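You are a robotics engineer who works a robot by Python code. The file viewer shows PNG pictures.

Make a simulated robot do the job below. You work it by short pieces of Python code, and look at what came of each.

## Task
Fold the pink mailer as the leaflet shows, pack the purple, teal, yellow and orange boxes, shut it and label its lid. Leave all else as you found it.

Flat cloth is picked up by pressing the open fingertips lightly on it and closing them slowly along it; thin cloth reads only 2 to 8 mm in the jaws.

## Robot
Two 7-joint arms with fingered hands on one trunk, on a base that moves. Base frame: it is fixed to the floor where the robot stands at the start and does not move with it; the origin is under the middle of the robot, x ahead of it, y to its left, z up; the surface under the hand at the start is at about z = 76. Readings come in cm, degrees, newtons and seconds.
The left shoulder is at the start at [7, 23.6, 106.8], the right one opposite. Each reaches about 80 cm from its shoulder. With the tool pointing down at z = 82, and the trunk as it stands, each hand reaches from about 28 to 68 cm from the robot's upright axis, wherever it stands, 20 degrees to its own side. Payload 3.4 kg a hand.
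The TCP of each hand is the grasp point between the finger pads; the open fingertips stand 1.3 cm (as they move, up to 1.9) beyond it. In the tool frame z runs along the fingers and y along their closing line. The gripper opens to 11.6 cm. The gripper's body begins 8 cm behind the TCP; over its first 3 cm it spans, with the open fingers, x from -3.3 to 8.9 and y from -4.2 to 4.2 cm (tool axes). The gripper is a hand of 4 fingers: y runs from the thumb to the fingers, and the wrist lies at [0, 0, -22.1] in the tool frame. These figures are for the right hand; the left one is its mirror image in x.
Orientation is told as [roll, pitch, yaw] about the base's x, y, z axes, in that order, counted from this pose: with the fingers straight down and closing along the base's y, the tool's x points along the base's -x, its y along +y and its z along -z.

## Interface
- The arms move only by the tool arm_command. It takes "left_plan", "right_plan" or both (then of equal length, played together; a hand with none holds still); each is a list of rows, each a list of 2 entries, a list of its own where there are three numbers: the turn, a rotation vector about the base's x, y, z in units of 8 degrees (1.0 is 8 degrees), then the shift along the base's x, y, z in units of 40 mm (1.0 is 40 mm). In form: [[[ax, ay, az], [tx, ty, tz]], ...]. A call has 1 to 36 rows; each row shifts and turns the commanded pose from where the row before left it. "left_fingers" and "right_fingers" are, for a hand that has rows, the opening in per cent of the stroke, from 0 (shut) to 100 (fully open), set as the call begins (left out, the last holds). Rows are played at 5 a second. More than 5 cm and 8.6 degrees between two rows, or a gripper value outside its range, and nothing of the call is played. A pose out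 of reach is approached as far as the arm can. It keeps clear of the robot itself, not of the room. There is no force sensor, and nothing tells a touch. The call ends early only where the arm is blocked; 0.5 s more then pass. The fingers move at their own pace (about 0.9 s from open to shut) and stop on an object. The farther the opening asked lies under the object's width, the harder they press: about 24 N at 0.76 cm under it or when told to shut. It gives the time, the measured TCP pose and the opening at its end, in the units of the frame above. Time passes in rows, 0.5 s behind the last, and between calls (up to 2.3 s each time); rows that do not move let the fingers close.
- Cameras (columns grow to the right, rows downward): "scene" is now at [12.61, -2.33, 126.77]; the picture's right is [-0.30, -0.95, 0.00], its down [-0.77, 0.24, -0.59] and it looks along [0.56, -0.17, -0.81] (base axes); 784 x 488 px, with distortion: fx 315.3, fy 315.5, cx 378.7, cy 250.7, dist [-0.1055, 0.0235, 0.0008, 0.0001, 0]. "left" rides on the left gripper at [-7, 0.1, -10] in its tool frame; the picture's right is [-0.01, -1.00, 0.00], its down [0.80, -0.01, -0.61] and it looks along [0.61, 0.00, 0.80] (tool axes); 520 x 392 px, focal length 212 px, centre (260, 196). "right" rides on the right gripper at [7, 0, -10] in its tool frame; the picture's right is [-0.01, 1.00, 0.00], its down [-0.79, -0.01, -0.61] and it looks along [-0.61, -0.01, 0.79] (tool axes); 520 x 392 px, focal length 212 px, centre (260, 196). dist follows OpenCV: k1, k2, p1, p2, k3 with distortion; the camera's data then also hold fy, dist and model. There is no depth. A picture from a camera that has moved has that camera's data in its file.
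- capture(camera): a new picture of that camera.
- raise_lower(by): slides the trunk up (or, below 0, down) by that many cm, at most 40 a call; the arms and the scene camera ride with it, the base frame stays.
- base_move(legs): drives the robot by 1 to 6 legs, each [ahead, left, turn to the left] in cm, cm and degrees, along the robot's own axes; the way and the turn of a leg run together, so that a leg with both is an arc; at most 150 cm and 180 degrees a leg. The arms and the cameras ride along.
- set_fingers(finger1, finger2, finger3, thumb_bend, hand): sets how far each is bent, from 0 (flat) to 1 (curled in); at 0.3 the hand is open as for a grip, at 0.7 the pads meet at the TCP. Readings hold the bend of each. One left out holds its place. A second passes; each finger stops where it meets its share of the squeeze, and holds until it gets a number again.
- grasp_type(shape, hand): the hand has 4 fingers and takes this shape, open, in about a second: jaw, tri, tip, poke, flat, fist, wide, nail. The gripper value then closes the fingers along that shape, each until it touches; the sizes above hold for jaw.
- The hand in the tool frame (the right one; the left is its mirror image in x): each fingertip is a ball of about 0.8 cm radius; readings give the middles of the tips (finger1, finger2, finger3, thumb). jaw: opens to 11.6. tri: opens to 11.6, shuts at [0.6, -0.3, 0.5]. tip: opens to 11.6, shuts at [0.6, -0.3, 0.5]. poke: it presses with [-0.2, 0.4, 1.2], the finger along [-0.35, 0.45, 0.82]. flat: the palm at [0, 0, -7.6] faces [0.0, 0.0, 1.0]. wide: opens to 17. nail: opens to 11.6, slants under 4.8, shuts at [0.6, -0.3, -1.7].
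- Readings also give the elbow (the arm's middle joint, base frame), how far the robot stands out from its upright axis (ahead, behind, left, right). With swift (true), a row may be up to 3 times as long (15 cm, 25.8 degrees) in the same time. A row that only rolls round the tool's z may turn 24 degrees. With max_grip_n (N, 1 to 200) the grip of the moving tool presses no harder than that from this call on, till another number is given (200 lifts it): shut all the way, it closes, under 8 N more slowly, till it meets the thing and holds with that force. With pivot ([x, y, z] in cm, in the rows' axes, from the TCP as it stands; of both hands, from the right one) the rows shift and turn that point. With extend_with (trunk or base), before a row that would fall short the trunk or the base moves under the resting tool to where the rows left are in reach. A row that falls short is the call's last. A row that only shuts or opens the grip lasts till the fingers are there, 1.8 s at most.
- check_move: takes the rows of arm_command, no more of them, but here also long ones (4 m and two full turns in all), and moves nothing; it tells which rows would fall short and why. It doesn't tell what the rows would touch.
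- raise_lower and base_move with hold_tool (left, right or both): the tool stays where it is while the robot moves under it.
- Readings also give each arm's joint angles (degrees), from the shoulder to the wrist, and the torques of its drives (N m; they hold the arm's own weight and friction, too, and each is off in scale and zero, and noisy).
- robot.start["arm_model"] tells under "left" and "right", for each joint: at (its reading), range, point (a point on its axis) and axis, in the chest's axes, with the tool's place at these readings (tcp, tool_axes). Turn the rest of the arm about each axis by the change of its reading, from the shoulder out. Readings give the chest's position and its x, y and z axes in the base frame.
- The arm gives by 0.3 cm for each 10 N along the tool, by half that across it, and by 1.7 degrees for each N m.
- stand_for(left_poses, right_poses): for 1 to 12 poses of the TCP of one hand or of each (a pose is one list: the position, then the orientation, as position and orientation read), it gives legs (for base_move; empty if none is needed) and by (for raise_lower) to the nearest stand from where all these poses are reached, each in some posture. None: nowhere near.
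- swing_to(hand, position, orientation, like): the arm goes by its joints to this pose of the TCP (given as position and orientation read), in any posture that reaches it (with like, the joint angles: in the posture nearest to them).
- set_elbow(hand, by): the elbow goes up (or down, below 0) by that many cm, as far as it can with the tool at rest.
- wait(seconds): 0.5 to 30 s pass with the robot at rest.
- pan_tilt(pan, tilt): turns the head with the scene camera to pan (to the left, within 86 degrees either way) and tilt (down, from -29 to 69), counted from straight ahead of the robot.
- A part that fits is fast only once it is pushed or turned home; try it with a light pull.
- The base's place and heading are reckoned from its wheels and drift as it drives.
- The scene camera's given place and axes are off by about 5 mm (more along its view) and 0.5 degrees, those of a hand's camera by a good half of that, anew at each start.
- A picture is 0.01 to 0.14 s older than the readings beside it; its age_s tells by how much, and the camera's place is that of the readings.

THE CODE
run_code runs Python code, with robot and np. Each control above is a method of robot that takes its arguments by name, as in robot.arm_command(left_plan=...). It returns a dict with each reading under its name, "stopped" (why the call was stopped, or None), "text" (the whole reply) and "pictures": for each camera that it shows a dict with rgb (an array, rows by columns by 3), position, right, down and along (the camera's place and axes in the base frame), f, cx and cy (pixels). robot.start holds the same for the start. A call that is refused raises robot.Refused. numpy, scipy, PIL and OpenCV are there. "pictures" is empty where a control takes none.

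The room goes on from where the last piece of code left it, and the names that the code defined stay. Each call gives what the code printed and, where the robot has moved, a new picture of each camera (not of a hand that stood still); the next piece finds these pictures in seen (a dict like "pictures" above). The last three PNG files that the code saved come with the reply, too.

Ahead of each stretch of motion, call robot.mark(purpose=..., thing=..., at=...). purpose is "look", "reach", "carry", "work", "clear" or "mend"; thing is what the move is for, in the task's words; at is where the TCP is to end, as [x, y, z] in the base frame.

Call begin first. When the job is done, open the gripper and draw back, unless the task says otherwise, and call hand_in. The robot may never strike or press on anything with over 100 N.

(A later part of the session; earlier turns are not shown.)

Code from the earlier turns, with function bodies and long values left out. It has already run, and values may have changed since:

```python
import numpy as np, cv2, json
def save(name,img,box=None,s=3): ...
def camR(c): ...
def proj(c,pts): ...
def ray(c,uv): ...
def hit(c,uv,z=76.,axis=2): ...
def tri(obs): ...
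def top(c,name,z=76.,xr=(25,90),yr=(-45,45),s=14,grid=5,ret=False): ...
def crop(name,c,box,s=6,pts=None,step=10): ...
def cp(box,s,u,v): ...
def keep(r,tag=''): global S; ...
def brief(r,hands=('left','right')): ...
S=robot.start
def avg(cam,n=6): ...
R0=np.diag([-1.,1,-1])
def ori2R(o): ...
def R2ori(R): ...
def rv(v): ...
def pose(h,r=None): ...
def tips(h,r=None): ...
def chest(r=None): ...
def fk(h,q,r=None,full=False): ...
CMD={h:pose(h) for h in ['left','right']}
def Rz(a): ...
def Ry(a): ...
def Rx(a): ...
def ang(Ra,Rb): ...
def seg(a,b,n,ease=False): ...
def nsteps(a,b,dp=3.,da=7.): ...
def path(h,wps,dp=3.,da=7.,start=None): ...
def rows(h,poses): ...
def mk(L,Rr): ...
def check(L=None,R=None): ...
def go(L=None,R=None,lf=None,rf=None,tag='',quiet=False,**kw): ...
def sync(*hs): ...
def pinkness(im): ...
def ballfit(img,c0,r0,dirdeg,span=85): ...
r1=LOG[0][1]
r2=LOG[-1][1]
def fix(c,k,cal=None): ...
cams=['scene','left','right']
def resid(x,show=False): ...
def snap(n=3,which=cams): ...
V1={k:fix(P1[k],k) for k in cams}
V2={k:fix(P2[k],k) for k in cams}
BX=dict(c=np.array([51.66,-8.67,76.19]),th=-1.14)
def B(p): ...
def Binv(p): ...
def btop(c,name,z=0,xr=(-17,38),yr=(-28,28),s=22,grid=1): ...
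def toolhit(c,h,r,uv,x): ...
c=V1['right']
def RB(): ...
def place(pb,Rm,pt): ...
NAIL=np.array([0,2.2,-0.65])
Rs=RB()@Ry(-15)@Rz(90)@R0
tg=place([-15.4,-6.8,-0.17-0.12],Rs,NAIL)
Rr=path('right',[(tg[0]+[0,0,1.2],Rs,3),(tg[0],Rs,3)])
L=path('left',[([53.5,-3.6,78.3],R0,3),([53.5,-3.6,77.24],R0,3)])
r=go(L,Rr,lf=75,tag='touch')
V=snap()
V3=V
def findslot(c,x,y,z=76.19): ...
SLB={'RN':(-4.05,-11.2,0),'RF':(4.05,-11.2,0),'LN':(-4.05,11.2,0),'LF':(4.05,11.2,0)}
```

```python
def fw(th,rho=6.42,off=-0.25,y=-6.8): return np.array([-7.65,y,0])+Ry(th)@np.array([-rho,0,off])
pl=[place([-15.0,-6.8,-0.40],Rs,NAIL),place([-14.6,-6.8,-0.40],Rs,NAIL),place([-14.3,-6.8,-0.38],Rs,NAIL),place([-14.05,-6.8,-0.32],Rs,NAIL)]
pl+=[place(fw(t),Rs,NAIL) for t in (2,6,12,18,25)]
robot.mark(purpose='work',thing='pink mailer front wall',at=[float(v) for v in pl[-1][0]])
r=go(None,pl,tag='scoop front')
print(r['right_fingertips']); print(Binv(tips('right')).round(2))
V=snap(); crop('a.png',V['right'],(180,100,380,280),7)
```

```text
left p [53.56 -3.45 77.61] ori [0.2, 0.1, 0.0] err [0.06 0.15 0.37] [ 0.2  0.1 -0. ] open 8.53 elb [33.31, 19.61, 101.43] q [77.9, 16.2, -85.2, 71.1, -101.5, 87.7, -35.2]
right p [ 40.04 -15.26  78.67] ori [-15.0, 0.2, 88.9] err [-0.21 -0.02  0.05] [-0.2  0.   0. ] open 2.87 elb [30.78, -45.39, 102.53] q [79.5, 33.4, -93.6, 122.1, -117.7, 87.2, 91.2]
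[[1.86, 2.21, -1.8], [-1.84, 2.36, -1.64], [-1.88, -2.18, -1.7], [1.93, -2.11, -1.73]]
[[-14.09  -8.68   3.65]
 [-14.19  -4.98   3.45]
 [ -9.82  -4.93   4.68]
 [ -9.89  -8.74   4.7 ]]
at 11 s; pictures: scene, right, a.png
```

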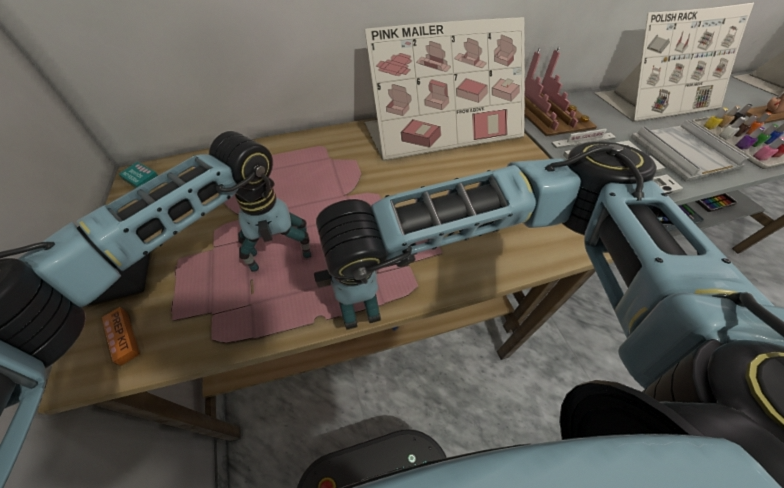

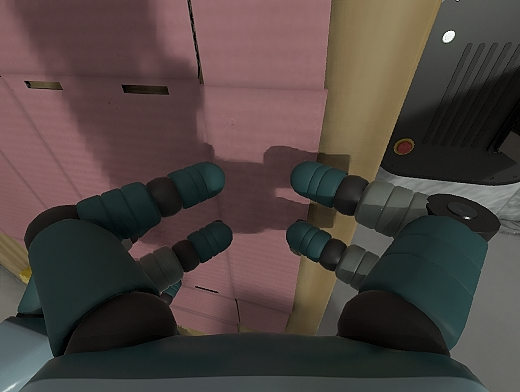

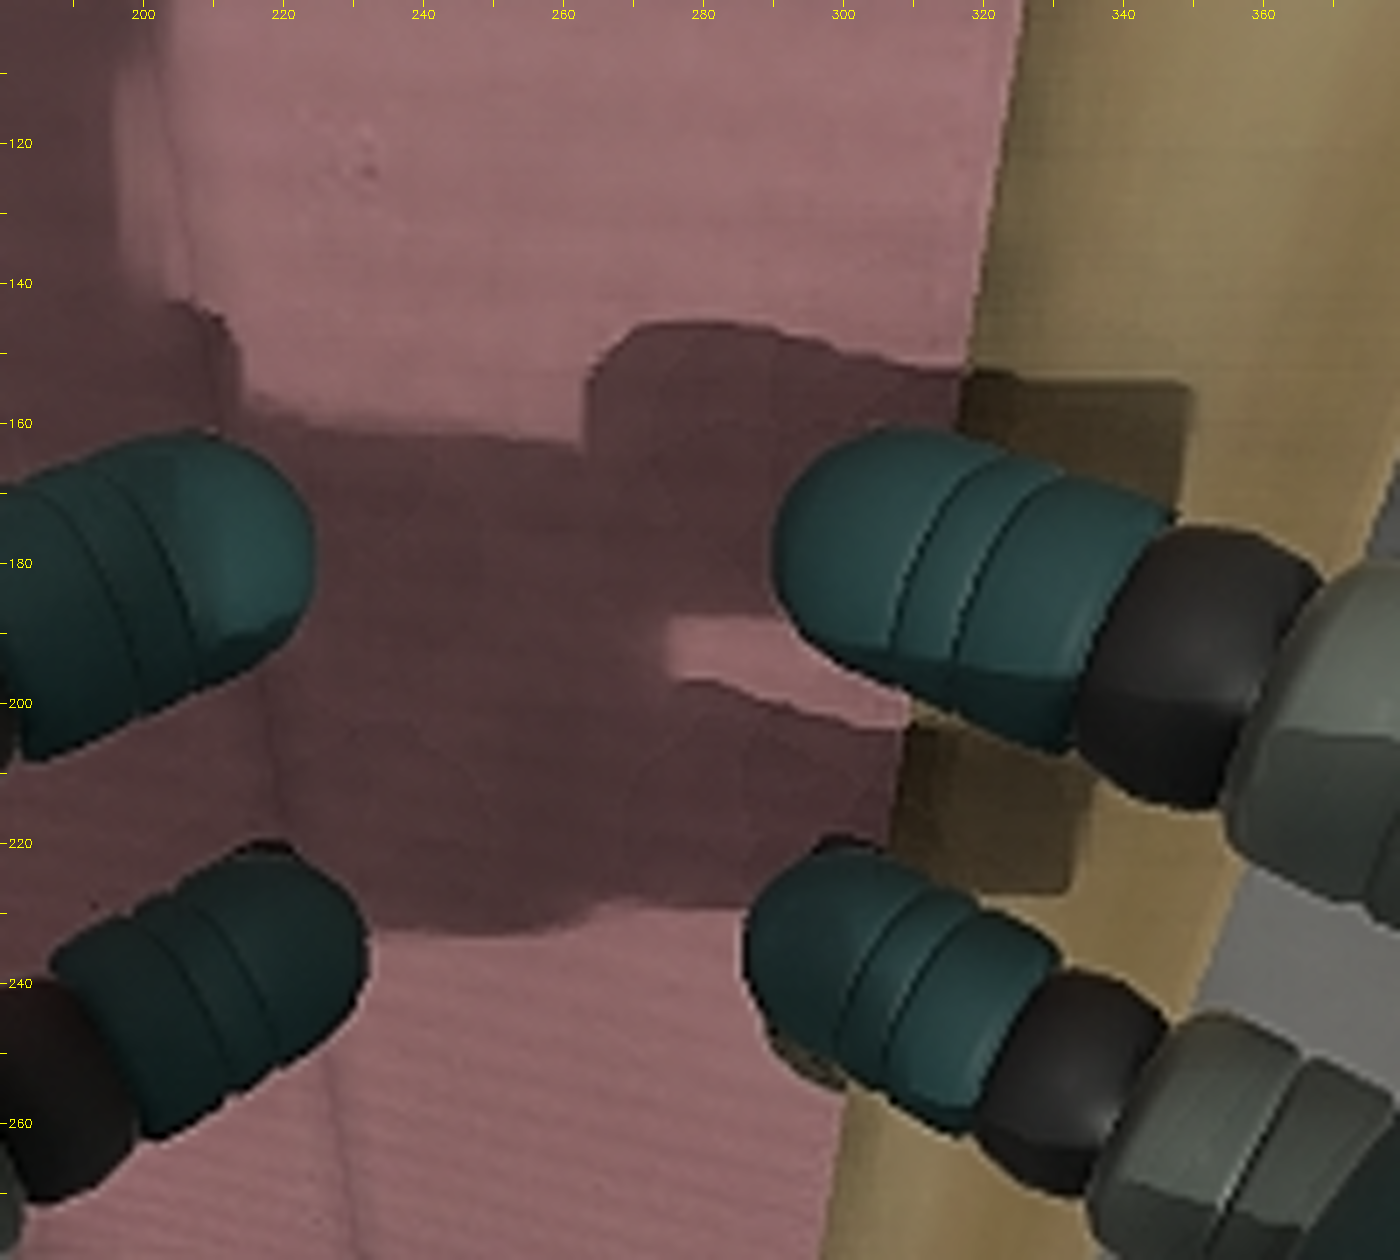

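```python
V4=V
for k in cams:
    for sk,pb in SLB.items():
        w=B(pb); f_=findslot(V4[k],w[0],w[1])
        if f_ is not None: print(k,sk,Binv(f_).round(2))
btop(V4['left'],'a.png',xr=(-17,11),yr=(-17,22),s=34)
btop(V4['right'],'b.png',xr=(-19,2),yr=(-15,8),s=50)
```

```text
scene LN [-4.02 11.16  0.  ]
left RN [ -3.95 -11.28   0.  ]
right RN [ -3.93 -11.31   0.  ]
right RF [  4.13 -11.24   0.  ]
right LN [-4.   11.01  0.  ]
at 11 s; pictures: a.png, b.png
```

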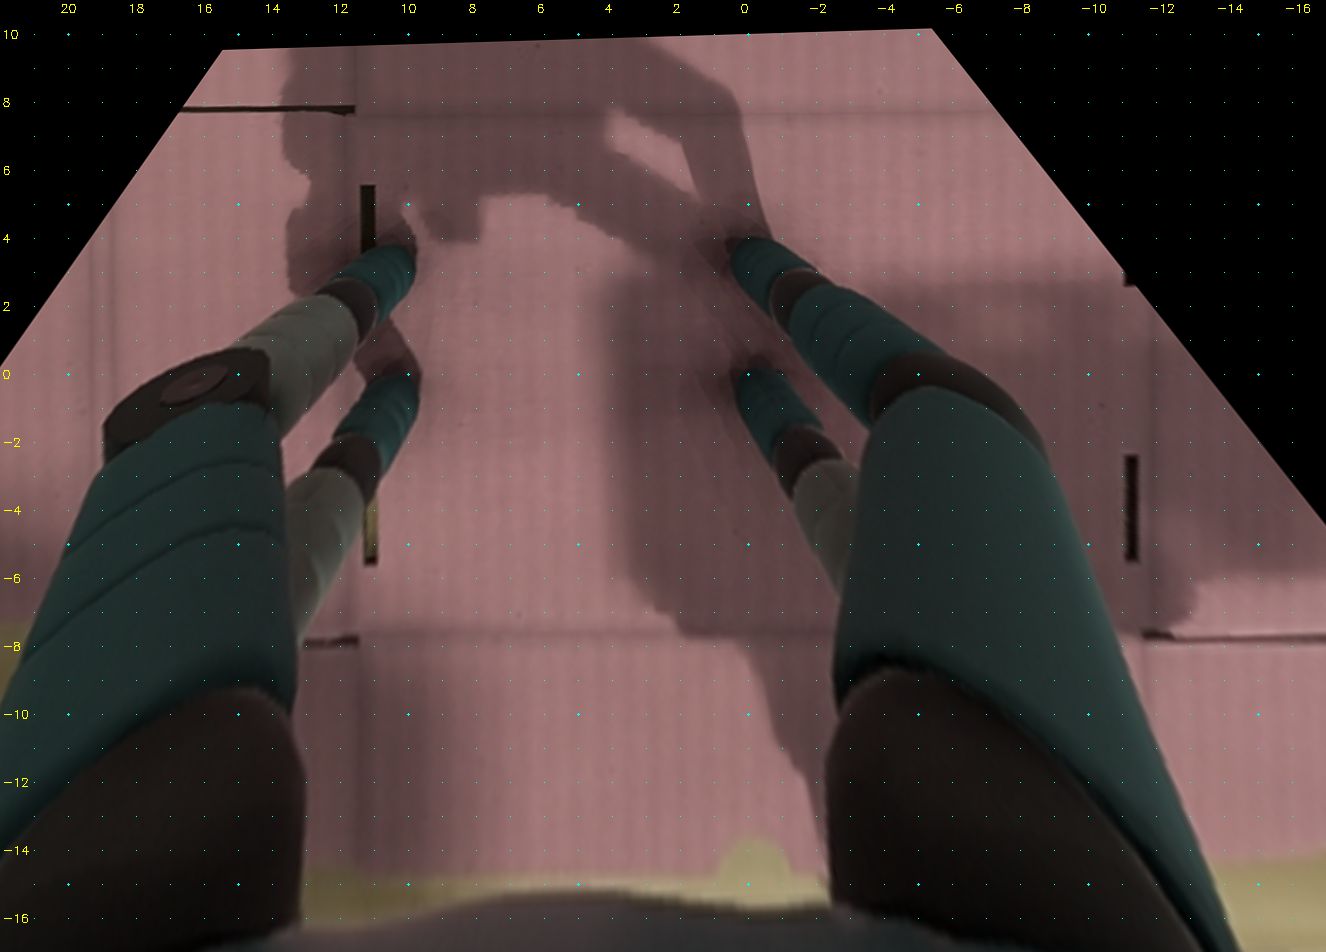

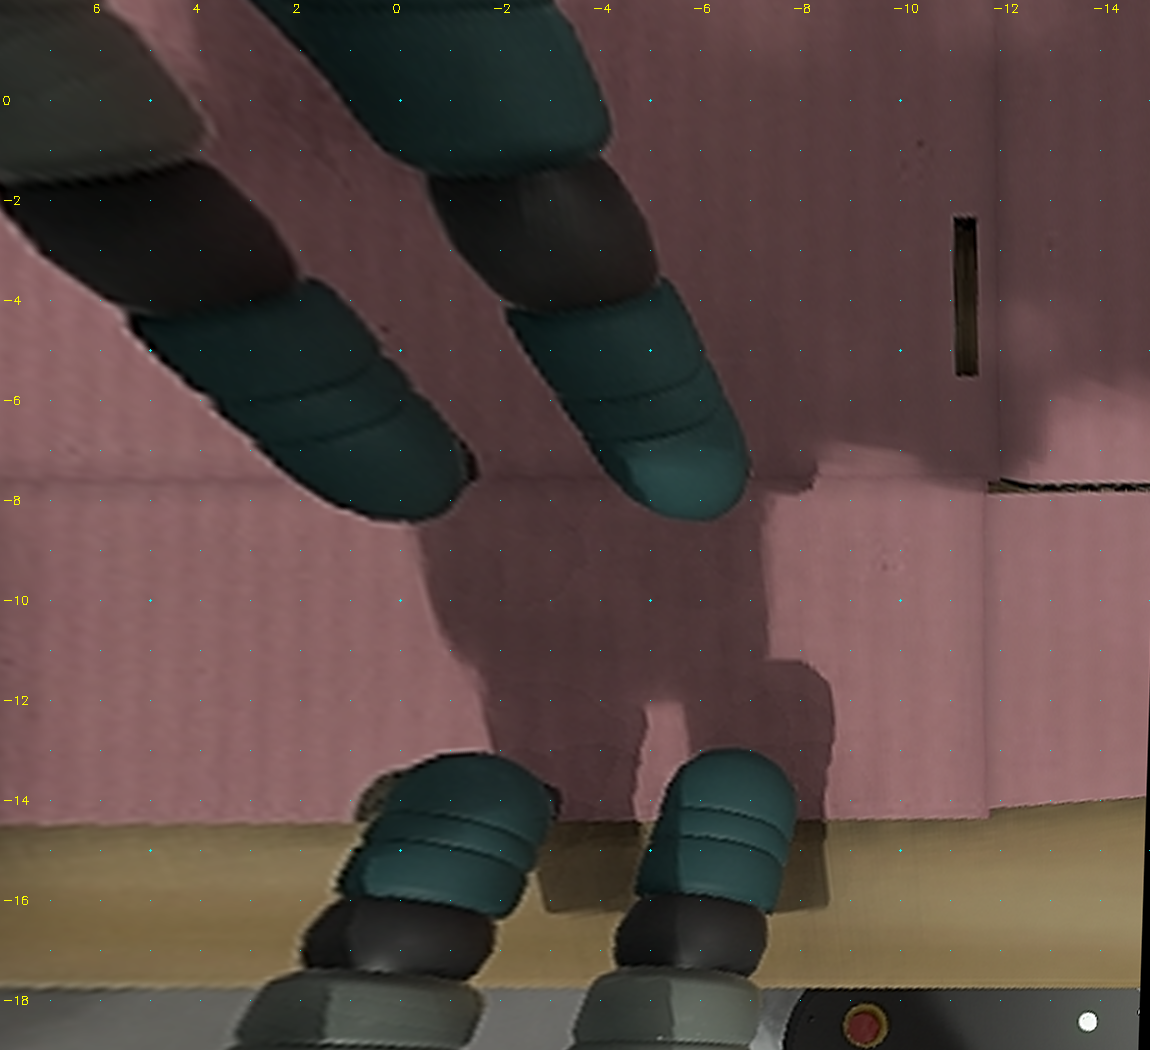

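```python
BX['c']=B([0.04,-0.04,0.04]); BX['th']+=0.42
Rs=RB()@Ry(-15)@Rz(90)@R0
yy=-5.6
pl=[place([-15.3,yy,0.8],Rs,NAIL),place([-15.4,yy,-0.15],Rs,NAIL),place([-15.2,yy,-0.42],Rs,NAIL),place([-14.7,yy,-0.42],Rs,NAIL),place([-14.3,yy,-0.42],Rs,NAIL),place([-13.92,yy,-0.40],Rs,NAIL)]
robot.mark(purpose='mend',thing='pink mailer front wall',at=[float(v) for v in pl[-1][0]])
L=path('left',[([53.5,-3.6,77.05],R0,2)])
r=go(L,pl,tag='scoop front 2')
print(r['right_fingertips']); print(Binv(tips('right')).round(2)); print(r['right_joint torques'])
V=snap(); crop('a.png',V['right'],(220,130,360,270),9); btop(V['left'],'b.png',xr=(-17,11),yr=(-17,22),s=34)
for k in cams:
    for sk,pb in SLB.items():
        w=B(pb); f_=findslot(V[k],w[0],w[1],BX['c'][2])
        if f_ is not None: print(k,sk,Binv(f_).round(2))
```

```text
left p [53.55 -3.41 77.63] ori [-0.1, -0.1, 0.0] err [0.05 0.19 0.58] [-0.1 -0.1 -0. ] open 8.8 elb [33.21, 19.21, 101.48] q [77.8, 16.3, -85.1, 71.1, -101.6, 87.4, -35.4]
right p [ 39.57 -14.24  76.05] ori [-15.0, 0.1, 89.5] err [-0.43 -0.08  0.28] [-0.1  0.   0.2] open 3.03 elb [31.58, -43.93, 101.45] q [77.7, 30.6, -97.0, 119.5, -121.0, 84.5, 92.5]
[[1.85, 2.43, -1.69], [-1.85, 2.4, -1.66], [-1.88, -2.18, -1.7], [1.93, -2.11, -1.73]]
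[[-14.84  -7.54   0.83]
 [-14.81  -3.84   0.8 ]
 [-10.4   -3.79   2.02]
 [-10.46  -7.6    2.04]]
[10.11, 0.53, 6.96, 1.01, -1.22, -0.07, -0.03]
scene LN [-3.97 11.21  0.  ]
left RN [ -4.04 -11.14   0.  ]
right RN [ -4.08 -11.34   0.  ]
right LN [-3.88 11.14  0.  ]
at 13 s; pictures: scene, right, a.png, b.png
```

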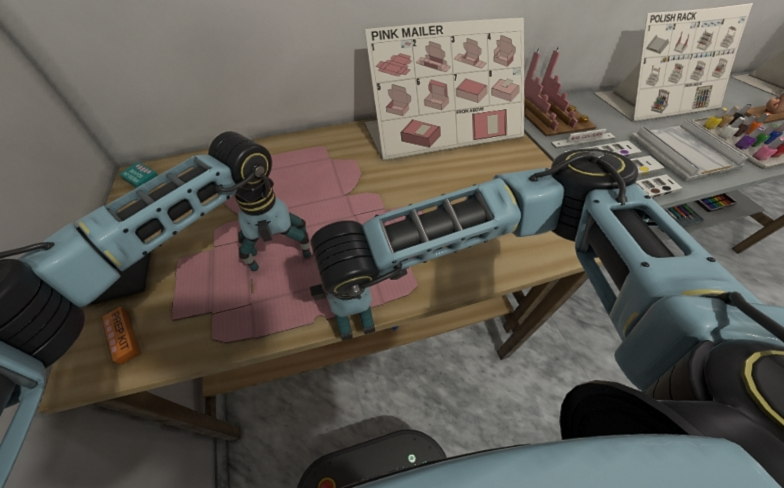

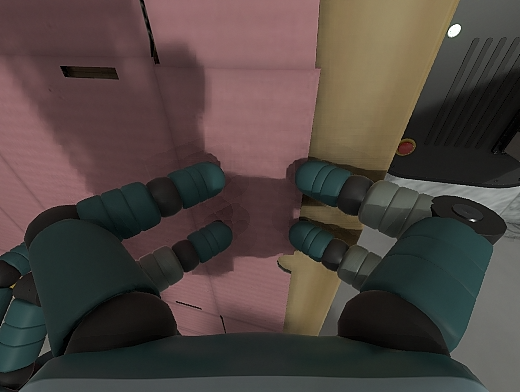

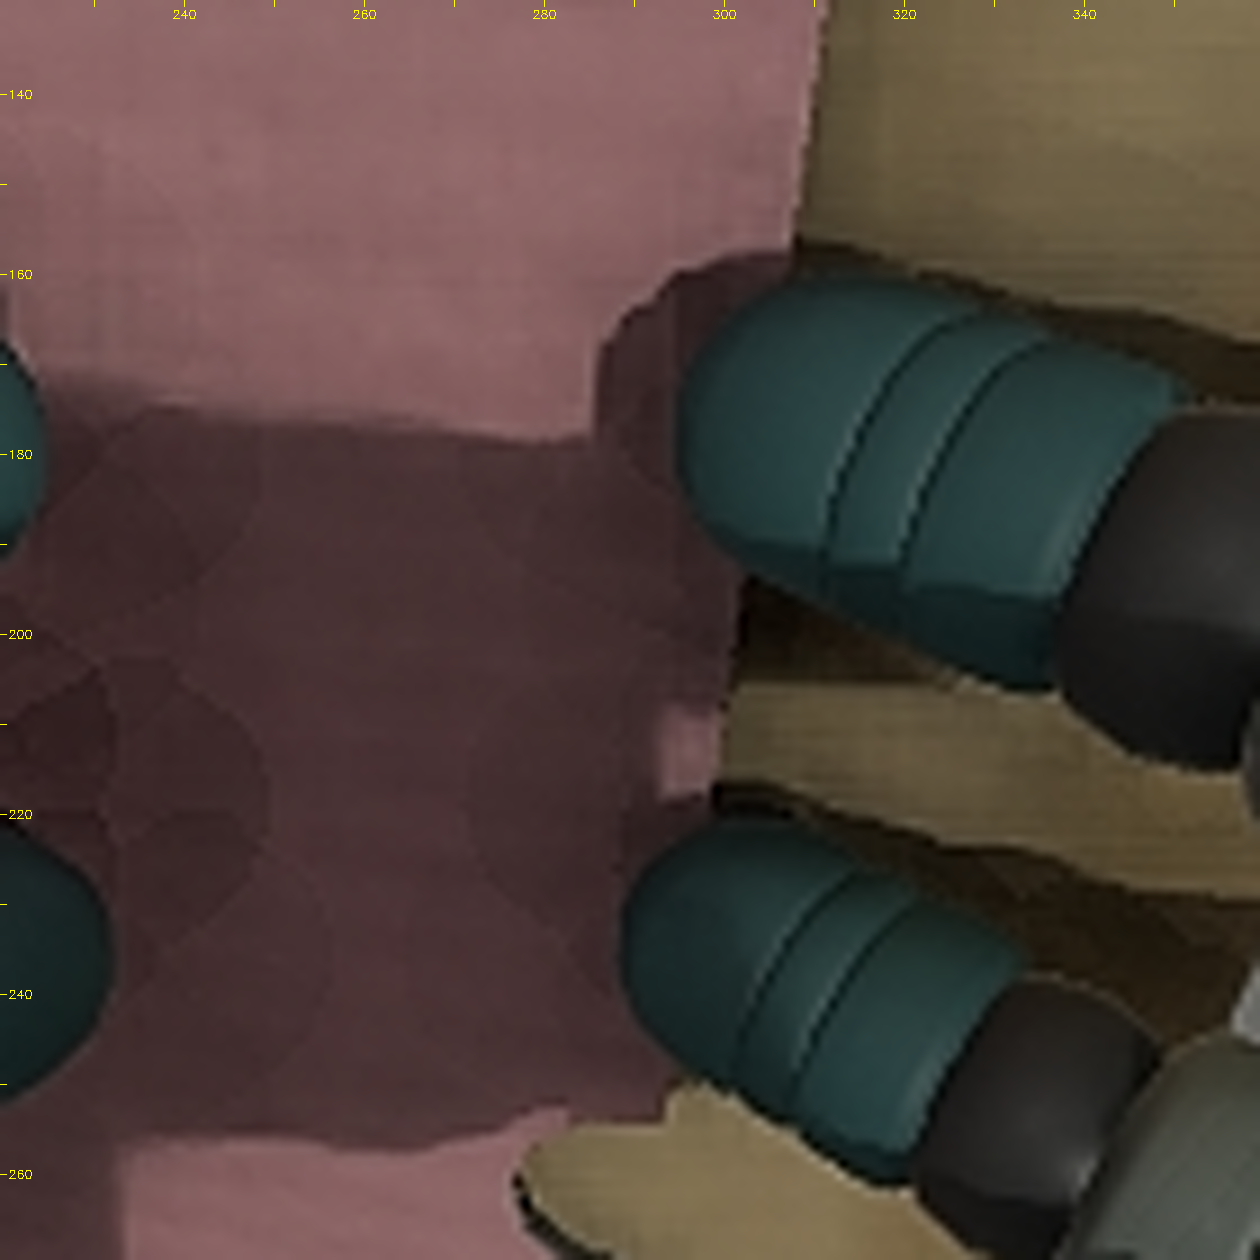

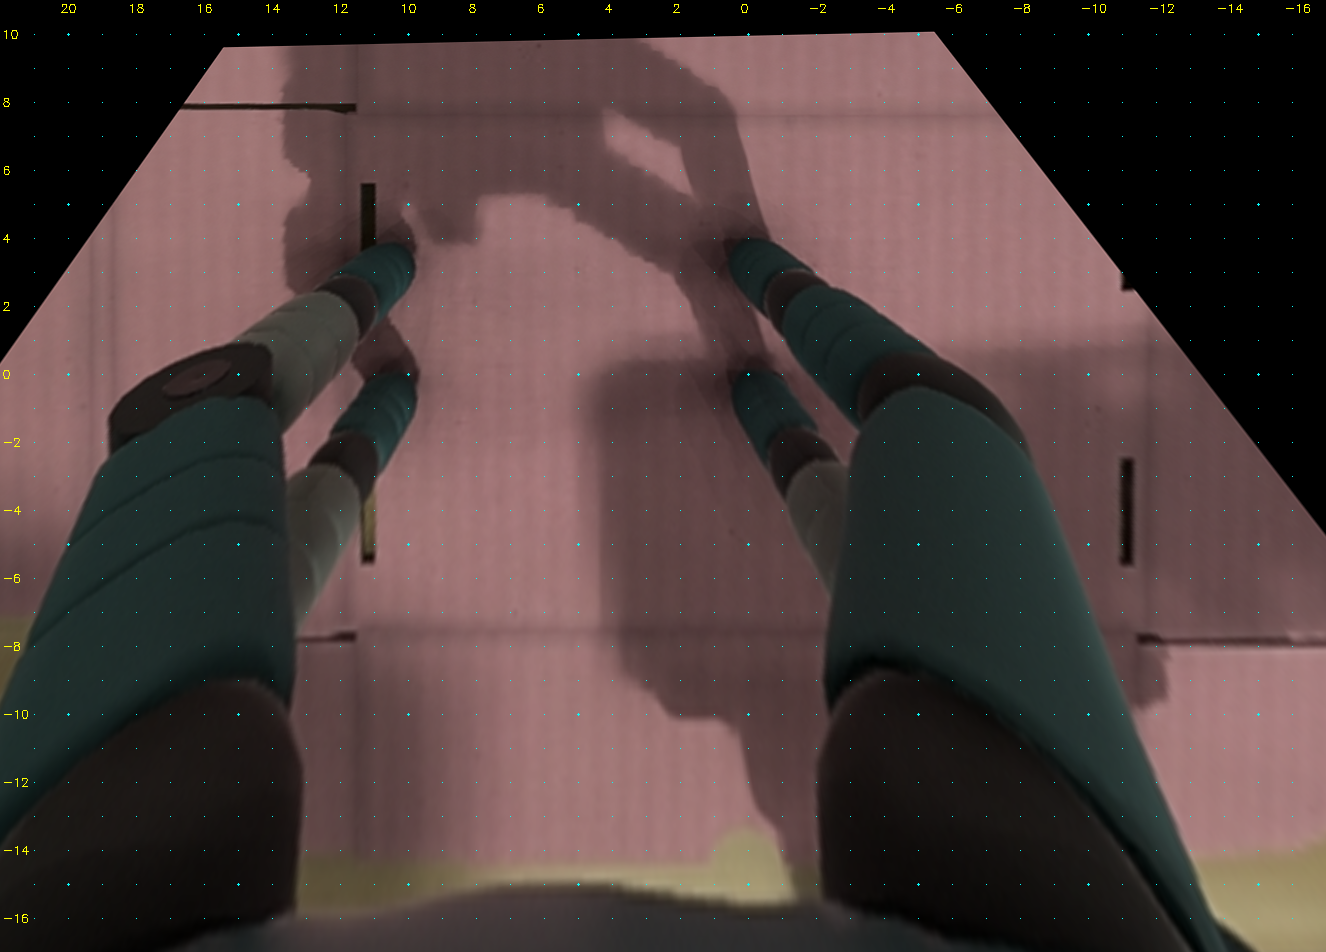

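```python
pl=[place(fw(t,rho=6.22,off=-0.3,y=yy),Rs,NAIL) for t in (0,1.5,3,6,10,14)]
robot.mark(purpose='work',thing='pink mailer front wall',at=[float(v) for v in pl[-1][0]])
r=go(None,pl,tag='lift front')
print(r['right_fingertips']); print(Binv(tips('right')).round(2)); print(r['right_joint torques'])
V=snap(); crop('a.png',V['right'],(220,130,360,270),9); btop(V['left'],'b.png',xr=(-22,11),yr=(-17,22),s=30)
```

```text
left p [53.42 -3.43 77.61] ori [0.1, 0.0, 0.1] err [-0.08  0.17  0.56] [0.1 0.  0.1] open 8.49 elb [33.21, 19.21, 101.48] q [77.9, 16.2, -85.1, 71.0, -101.5, 87.6, -35.4]
right p [ 40.04 -14.15  77.46] ori [-15.1, 0.1, 89.4] err [-0.13  0.02  0.07] [-0.1 -0.1  0.1] open 2.85 elb [31.33, -44.26, 102.2] q [79.0, 31.0, -95.3, 120.0, -119.0, 85.8, 91.8]
[[1.88, 2.17, -1.73], [-1.87, 2.22, -1.66], [-1.88, -2.18, -1.7], [1.93, -2.11, -1.73]]
[[-14.13  -7.47   2.34]
 [-14.17  -3.72   2.25]
 [ -9.93  -3.7    3.44]
 [-10.    -7.51   3.45]]
[9.04, -0.08, 5.99, 2.51, -0.24, 0.16, 0.0]
at 14 s; pictures: scene, right, left, a.png, b.png
```

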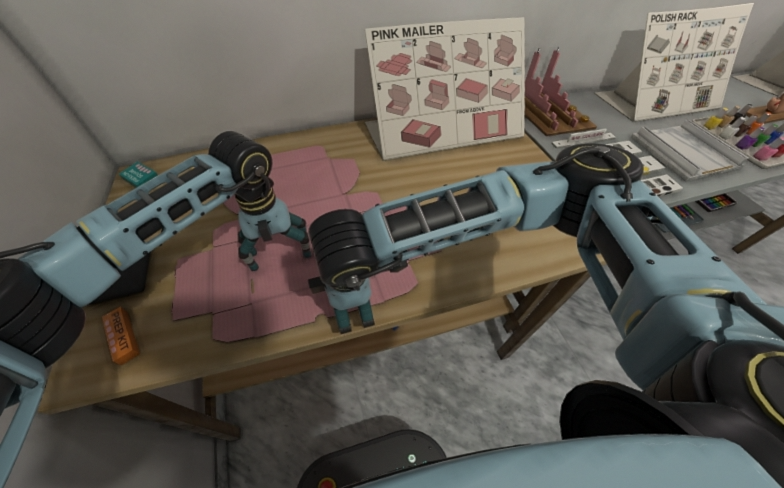

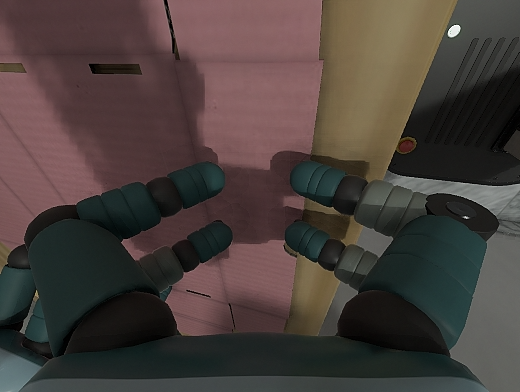

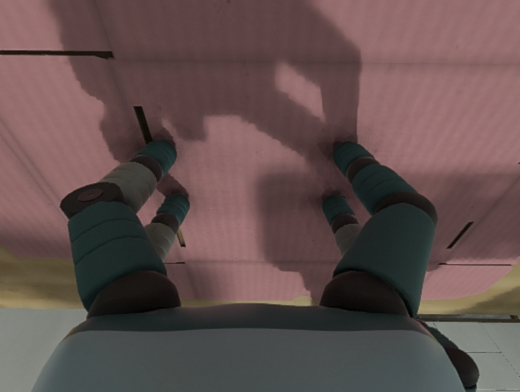

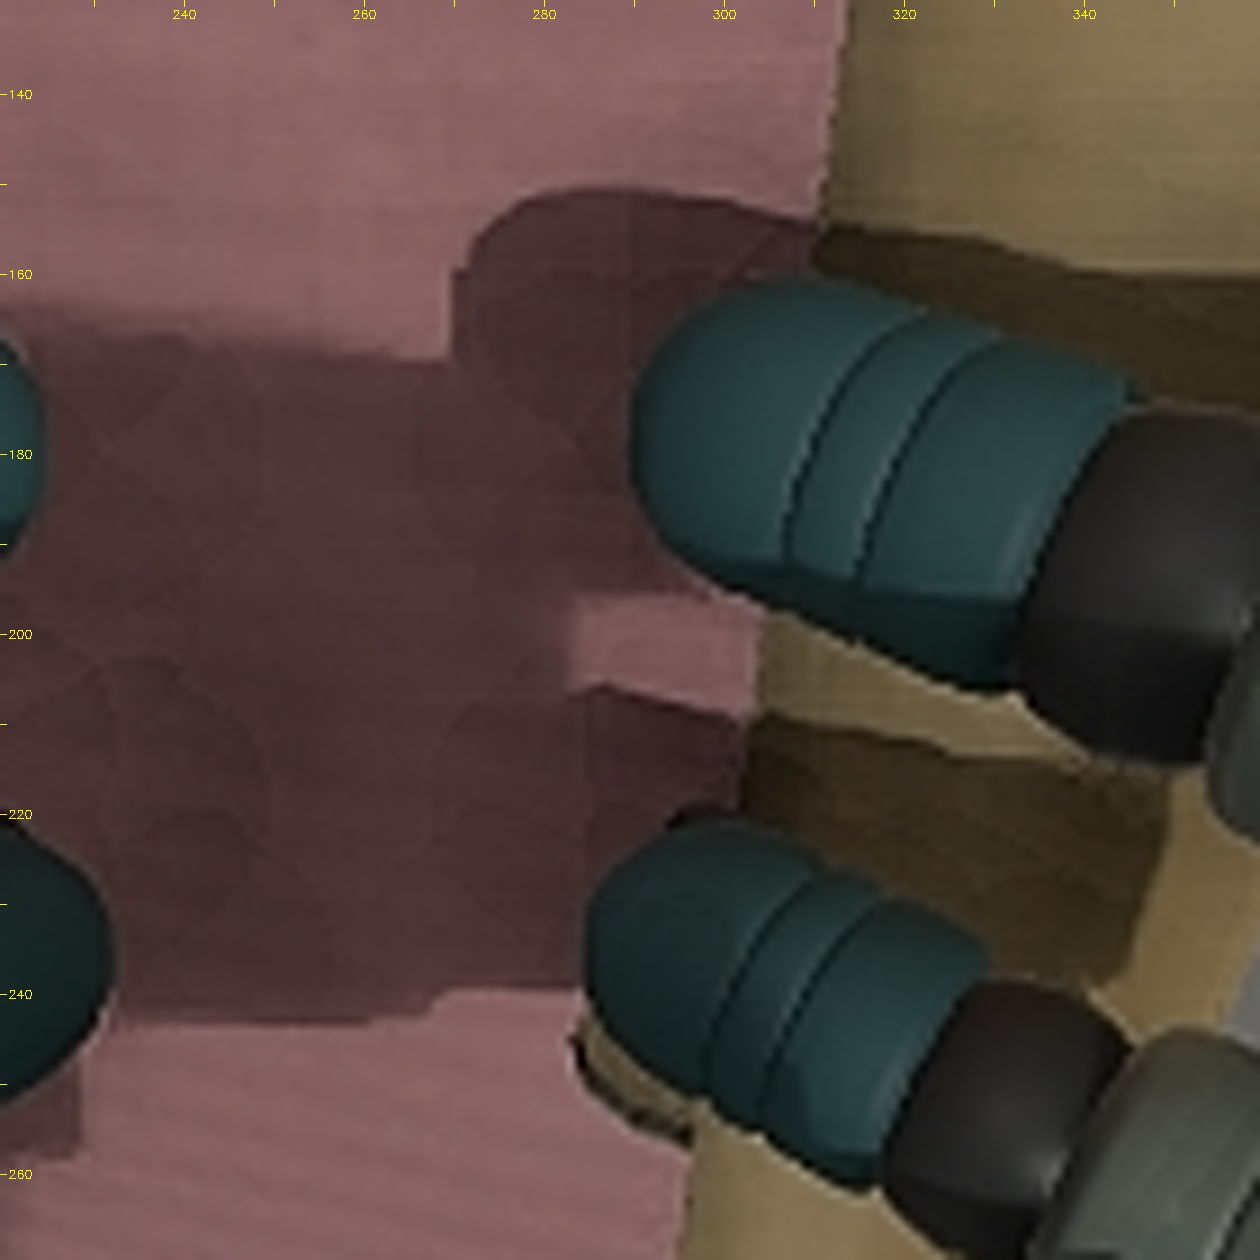

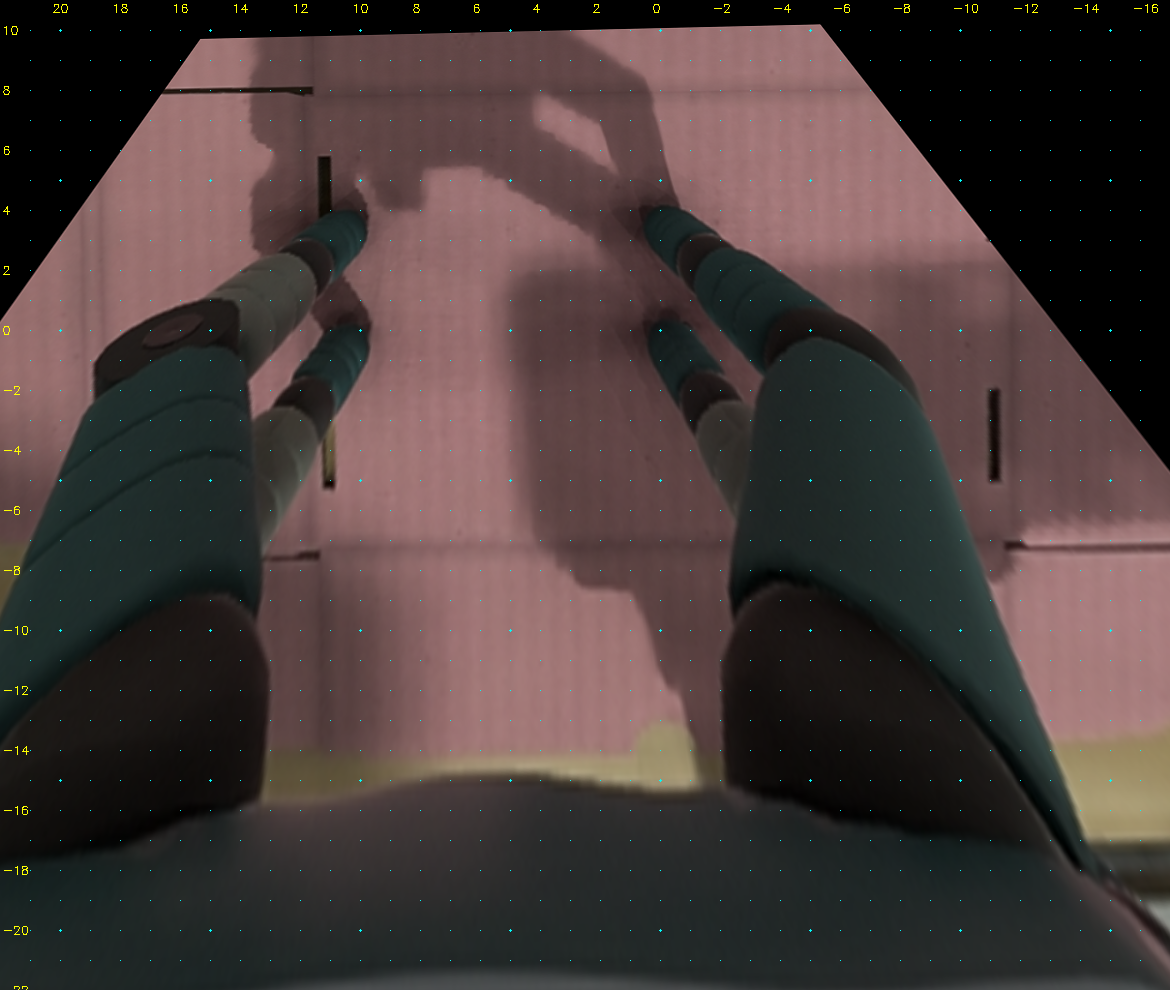

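```python
robot.mark(purpose='carry',thing='pink mailer',at=[39.0,-3.6,77.3])
Rh=Ry(-35)@Rz(90)@R0
TIPN=np.array([0,2.2,-1.7])
pl=path('right',[(np.array([35.6,-14.3,79.0])-Rh@TIPN,Rh,4)])
r=go(path('left',[([53.5,-3.6,77.25],R0,2)]),pl,tag='ready drag')
off={h:(CMD[h][0]-pose(h)[0]) for h in CMD}
b0=np.array(r['robot x, y, heading'])
r=keep(robot.base_move(legs=[[-14.5,0,0]]),'drag'); brief(r); print(r['robot x, y, heading'],r['left_fingertips'])
V=snap()
```

```text
left p [53.37 -3.4  77.64] ori [0.1, -0.1, 0.1] err [-0.13  0.2   0.39] [ 0.1 -0.1  0.1] open 8.42 elb [33.42, 19.69, 101.41] q [78.0, 16.5, -85.1, 71.5, -101.5, 87.6, -35.2]
right p [ 38.22 -14.27  78.94] ori [-35.2, -0.1, 89.9] err [-0.16  0.03  0.07] [ 0.1 -0.2 -0.1] open 2.84 elb [31.84, -43.78, 102.17] q [80.1, 29.5, -104.3, 134.5, -143.1, 93.8, 108.4]
t 17.7 stopped None
left [38.9, -3.52, 77.45] [-0.1, -0.1, -0.2] open 8.78 jaw elbow [18.61, 19.75, 101.89] q [77.9, 16.6, -85.1, 71.7, -101.6, 87.5, -35.3]
right [23.67, -14.3, 78.94] [-35.2, -0.1, 89.8] open 2.84 nail elbow [16.72, -43.77, 101.98] q [80.1, 29.5, -104.2, 134.4, -143.1, 93.8, 108.3]
[-15.03, -8.84, 0.2] [[-1.87, 5.04, 0.36], [1.91, 5.11, 0.41], [1.9, -5.09, 0.45], [-1.86, -5.24, 0.46]]
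at 18 s; pictures: scene, right, left
```

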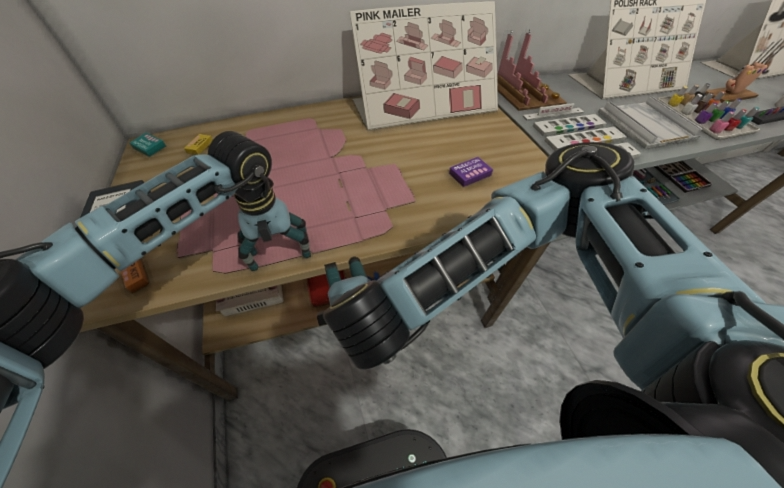

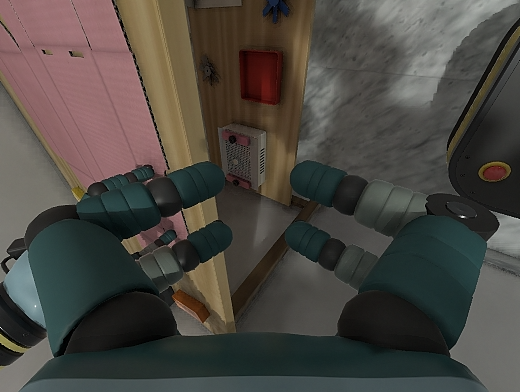

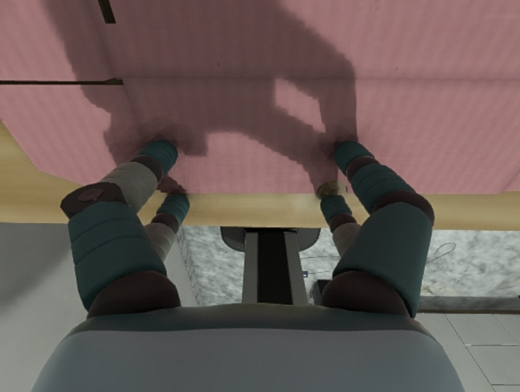

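```python
V5=V; r5=S
btop(V['left'],'a.png',xr=(-24,2),yr=(-15,22),s=36)
btop(V['scene'],'b.png',xr=(-22,38),yr=(-30,30),s=20)
crop('c.png',V['scene'],(215,190,385,330),8,pts=np.r_[tips('left'),tips('right')])
print(Binv(tips('left')).round(2)); print(r['text'])
```

```text
[[-11.04  10.09   0.85]
 [-14.82  10.12   0.8 ]
 [-14.72  -0.08   0.78]
 [-10.96  -0.19   0.77]]
clock: 17.7
left_position: [38.9, -3.52, 77.45]
left_orientation: [-0.1, -0.1, -0.2]
left_opening: 8.78
left_shape: jaw
left_bend: [0.4, 0.4, 0.4, 0.39]
left_fingertips: [[-1.87, 5.04, 0.36], [1.91, 5.11, 0.41], [1.9, -5.09, 0.45], [-1.86, -5.24, 0.46]]
left_joint angles: [77.9, 16.6, -85.1, 71.7, -101.6, 87.5, -35.3]
left_joint torques: [9.67, 0.1, 3.23, -0.03, 0.17, 0.24, 0.09]
left_elbow: [18.61, 19.75, 101.89]
right_position: [23.67, -14.3, 78.94]
right_orientation: [-35.2, -0.1, 89.8]
right_opening: 2.84
right_shape: nail
right_bend: [0.64, 0.64, 0.64, 0.48]
right_fingertips: [[1.88, 2.17, -1.73], [-1.87, 2.22, -1.66], [-1.88, -2.18, -1.7], [1.93, -2.11, -1.73]]
right_joint angles: [80.1, 29.5, -104.2, 134.4, -143.1, 93.8, 108.3]
right_joint torques: [8.06, -0.4, 5.35, 3.29, -0.46, 0.36, -0.01]
right_elbow: [16.72, -43.77, 101.98]
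trunk travel left (down, up): [-57.6, 36.4]
robot x, y, heading: [-15.03, -8.84, 0.2]
stands out: [63.0, 26.3, 35.4, 41.1]
chest position: [-14.49, -9.09, 106.92]
chest axes: [[1.0, 0.0005, -0.0021], [-0.0005, 1.0, 0.0002], [0.0021, -0.0002, 1.0]]
head pan, tilt: [-17.3, 53.8]
at 18 s; pictures: a.png, b.png, c.png
```

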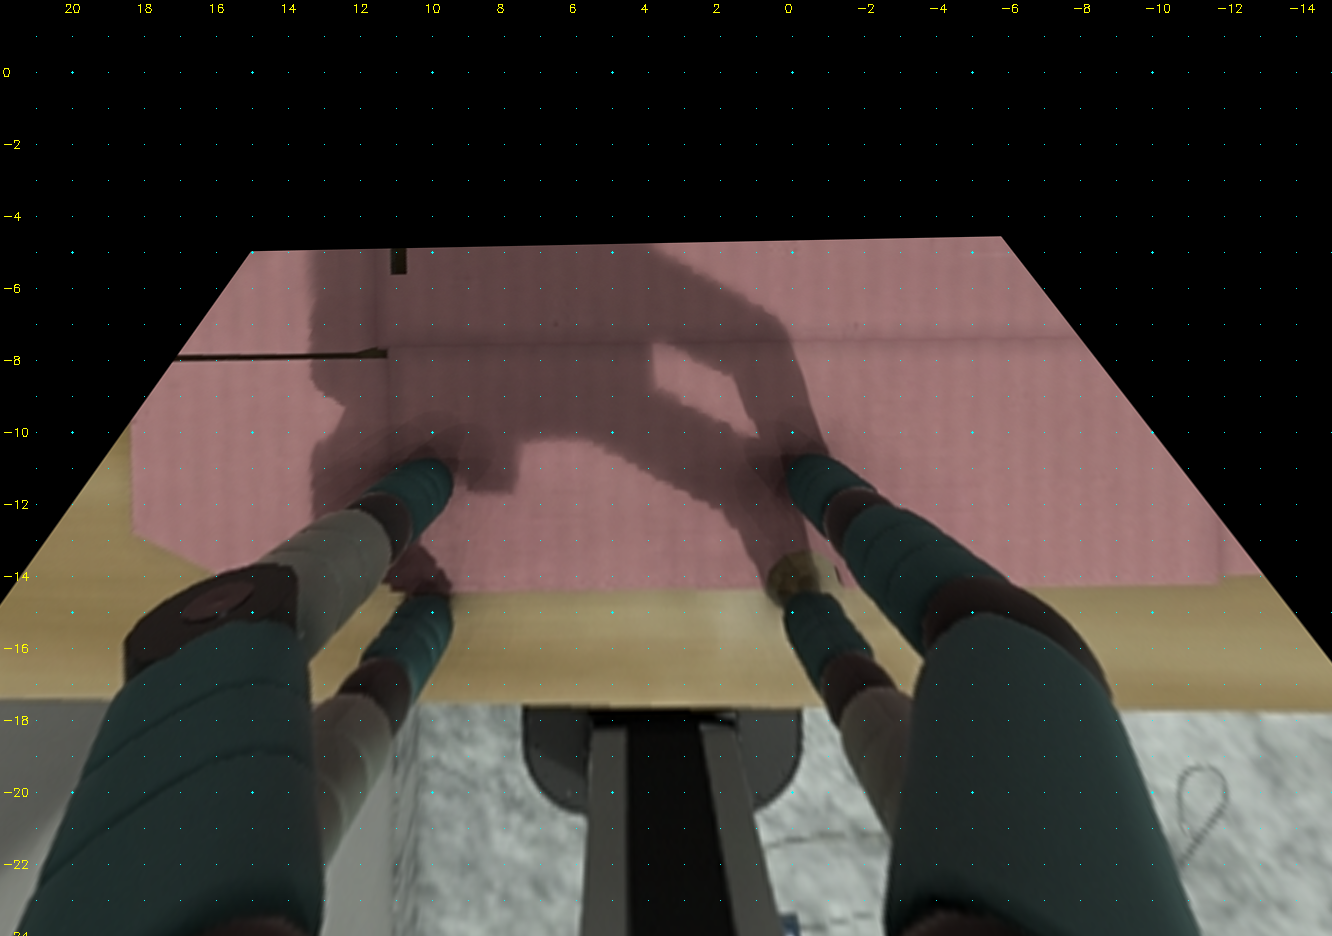

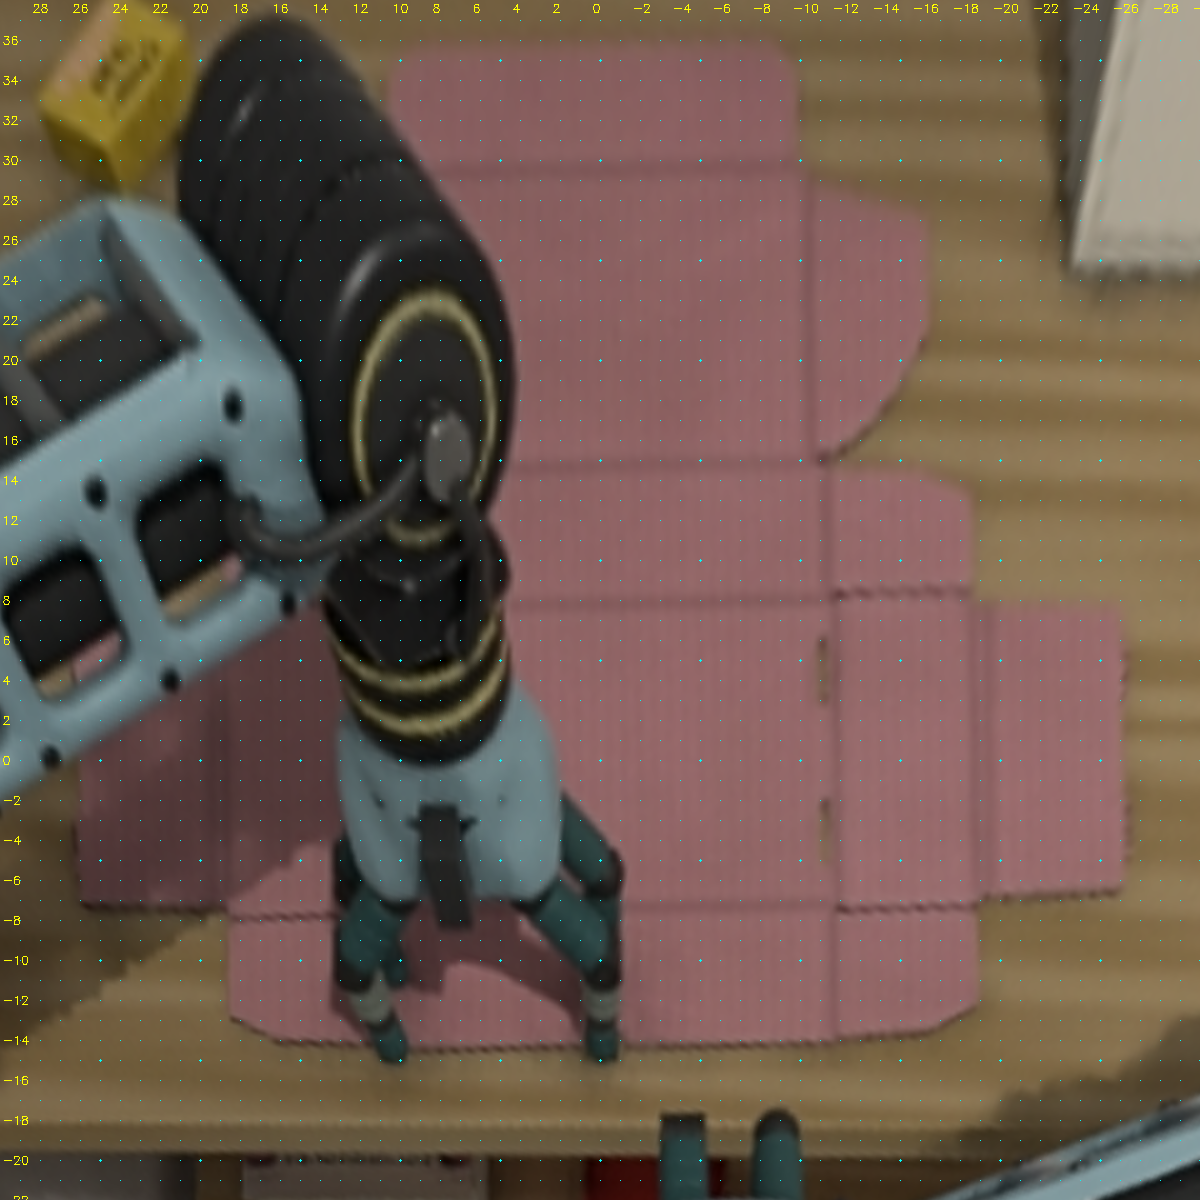

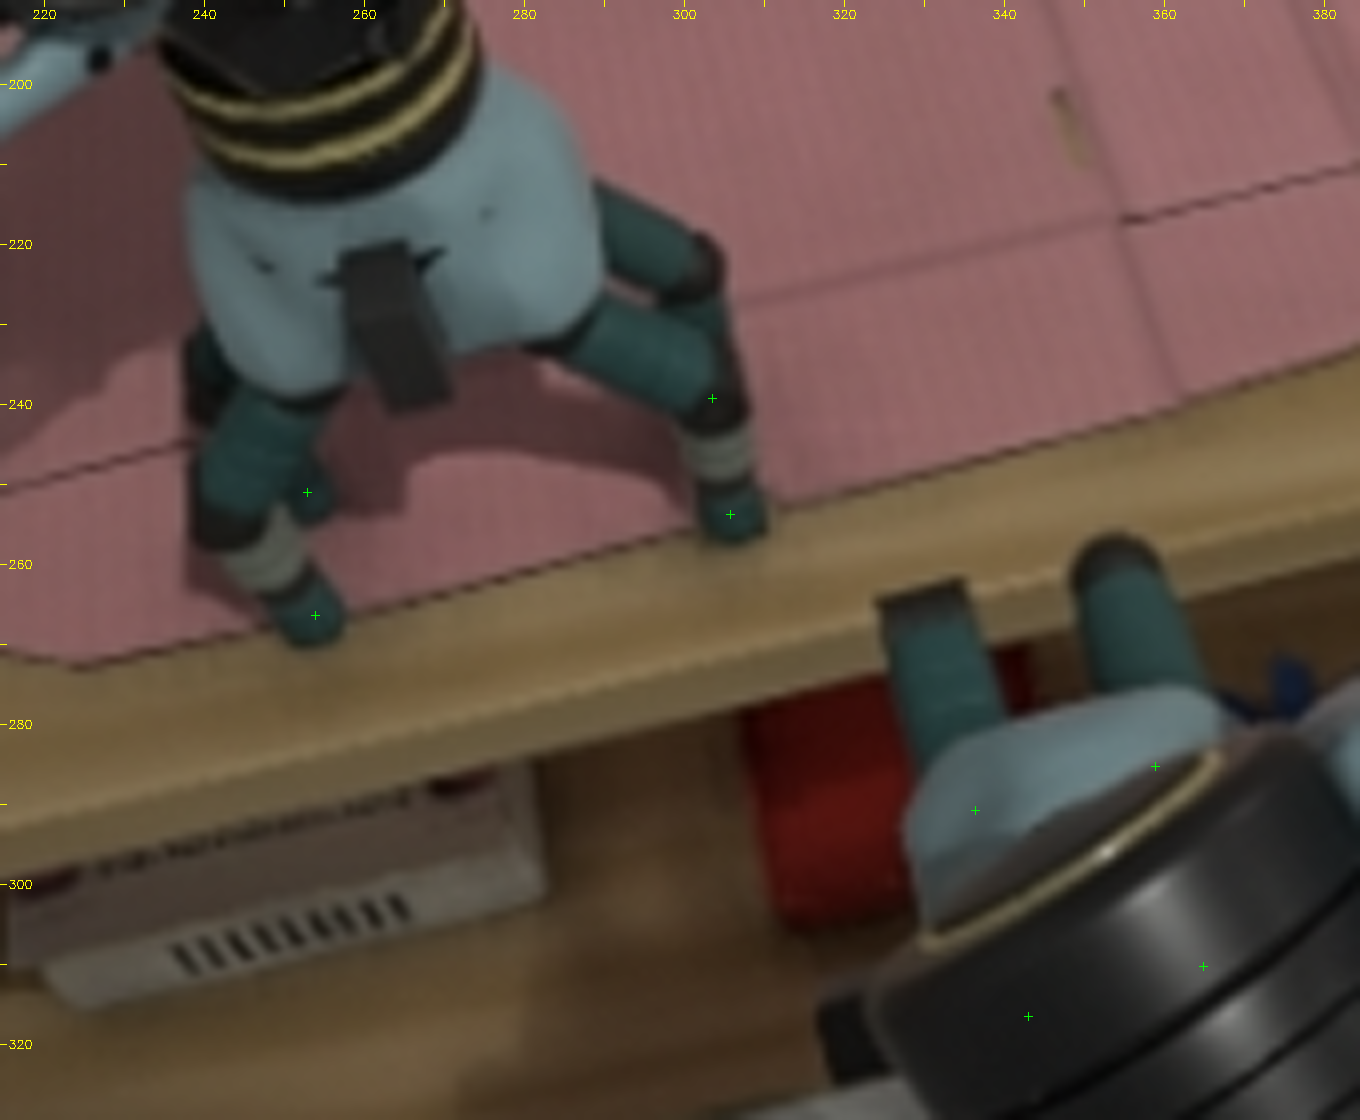

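```python
sync('right'); CMD['right']=(CMD['right'][0]+[0.1,0,-0.05],CMD['right'][1])
CMD['left']=(np.array([38.95,-3.7,77.25]),Rz(-0.2)@R0)
R90=Rz(90)@R0
L=path('left',[([39.3,-3.4,79.3],Rz(12)@R0,1),([44.8,-2.2,79.0],R90,4)])
L=[(np.array([39.2,-3.6,79.2]),Rz(3)@R0)]+seg((np.array([39.2,-3.6,79.2]),Rz(3)@R0),(np.array([45.0,-2.2,79.2]),R90),5)
L+=path('left',[([45.0,-2.2,77.9],R90,1),([45.0,-2.2,77.25],R90,2),([40.0,-2.2,77.25],R90,4)],start=L[-1])
check(L)
robot.mark(purpose='mend',thing='pink mailer',at=[40.0,-2.2,77.3])
r=go(L,None,lf=100,tag='drag 2'); print(r['left_joint torques'],r['left_fingertips'])
V=snap(); btop(V['scene'],'b.png',xr=(-26,38),yr=(-30,30),s=20)
```

```text
every row is in reach
left fingertips at the last pose, as now bent (base frame): [[34.8, -0.1, 77.1], [34.7, -3.9, 77.0], [45.0, -3.9, 77.0], [45.1, -0.1, 77.0]]
Traceback (most recent call last):
  File "code25", line 10, in <module>
    r=go(L,None,lf=100,tag='drag 2'); print(r['left_joint torques'],r['left_fingertips'])
  File "code9", line 39, in go
    r=keep(robot.arm_command(**k,**kw),tag)
           ~~~~~~~~~~~~~~~~~^^^^^^^^^^
Refused: row 2 steps farther than a row can; nothing moved
at 18 s; pictures: scene
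```

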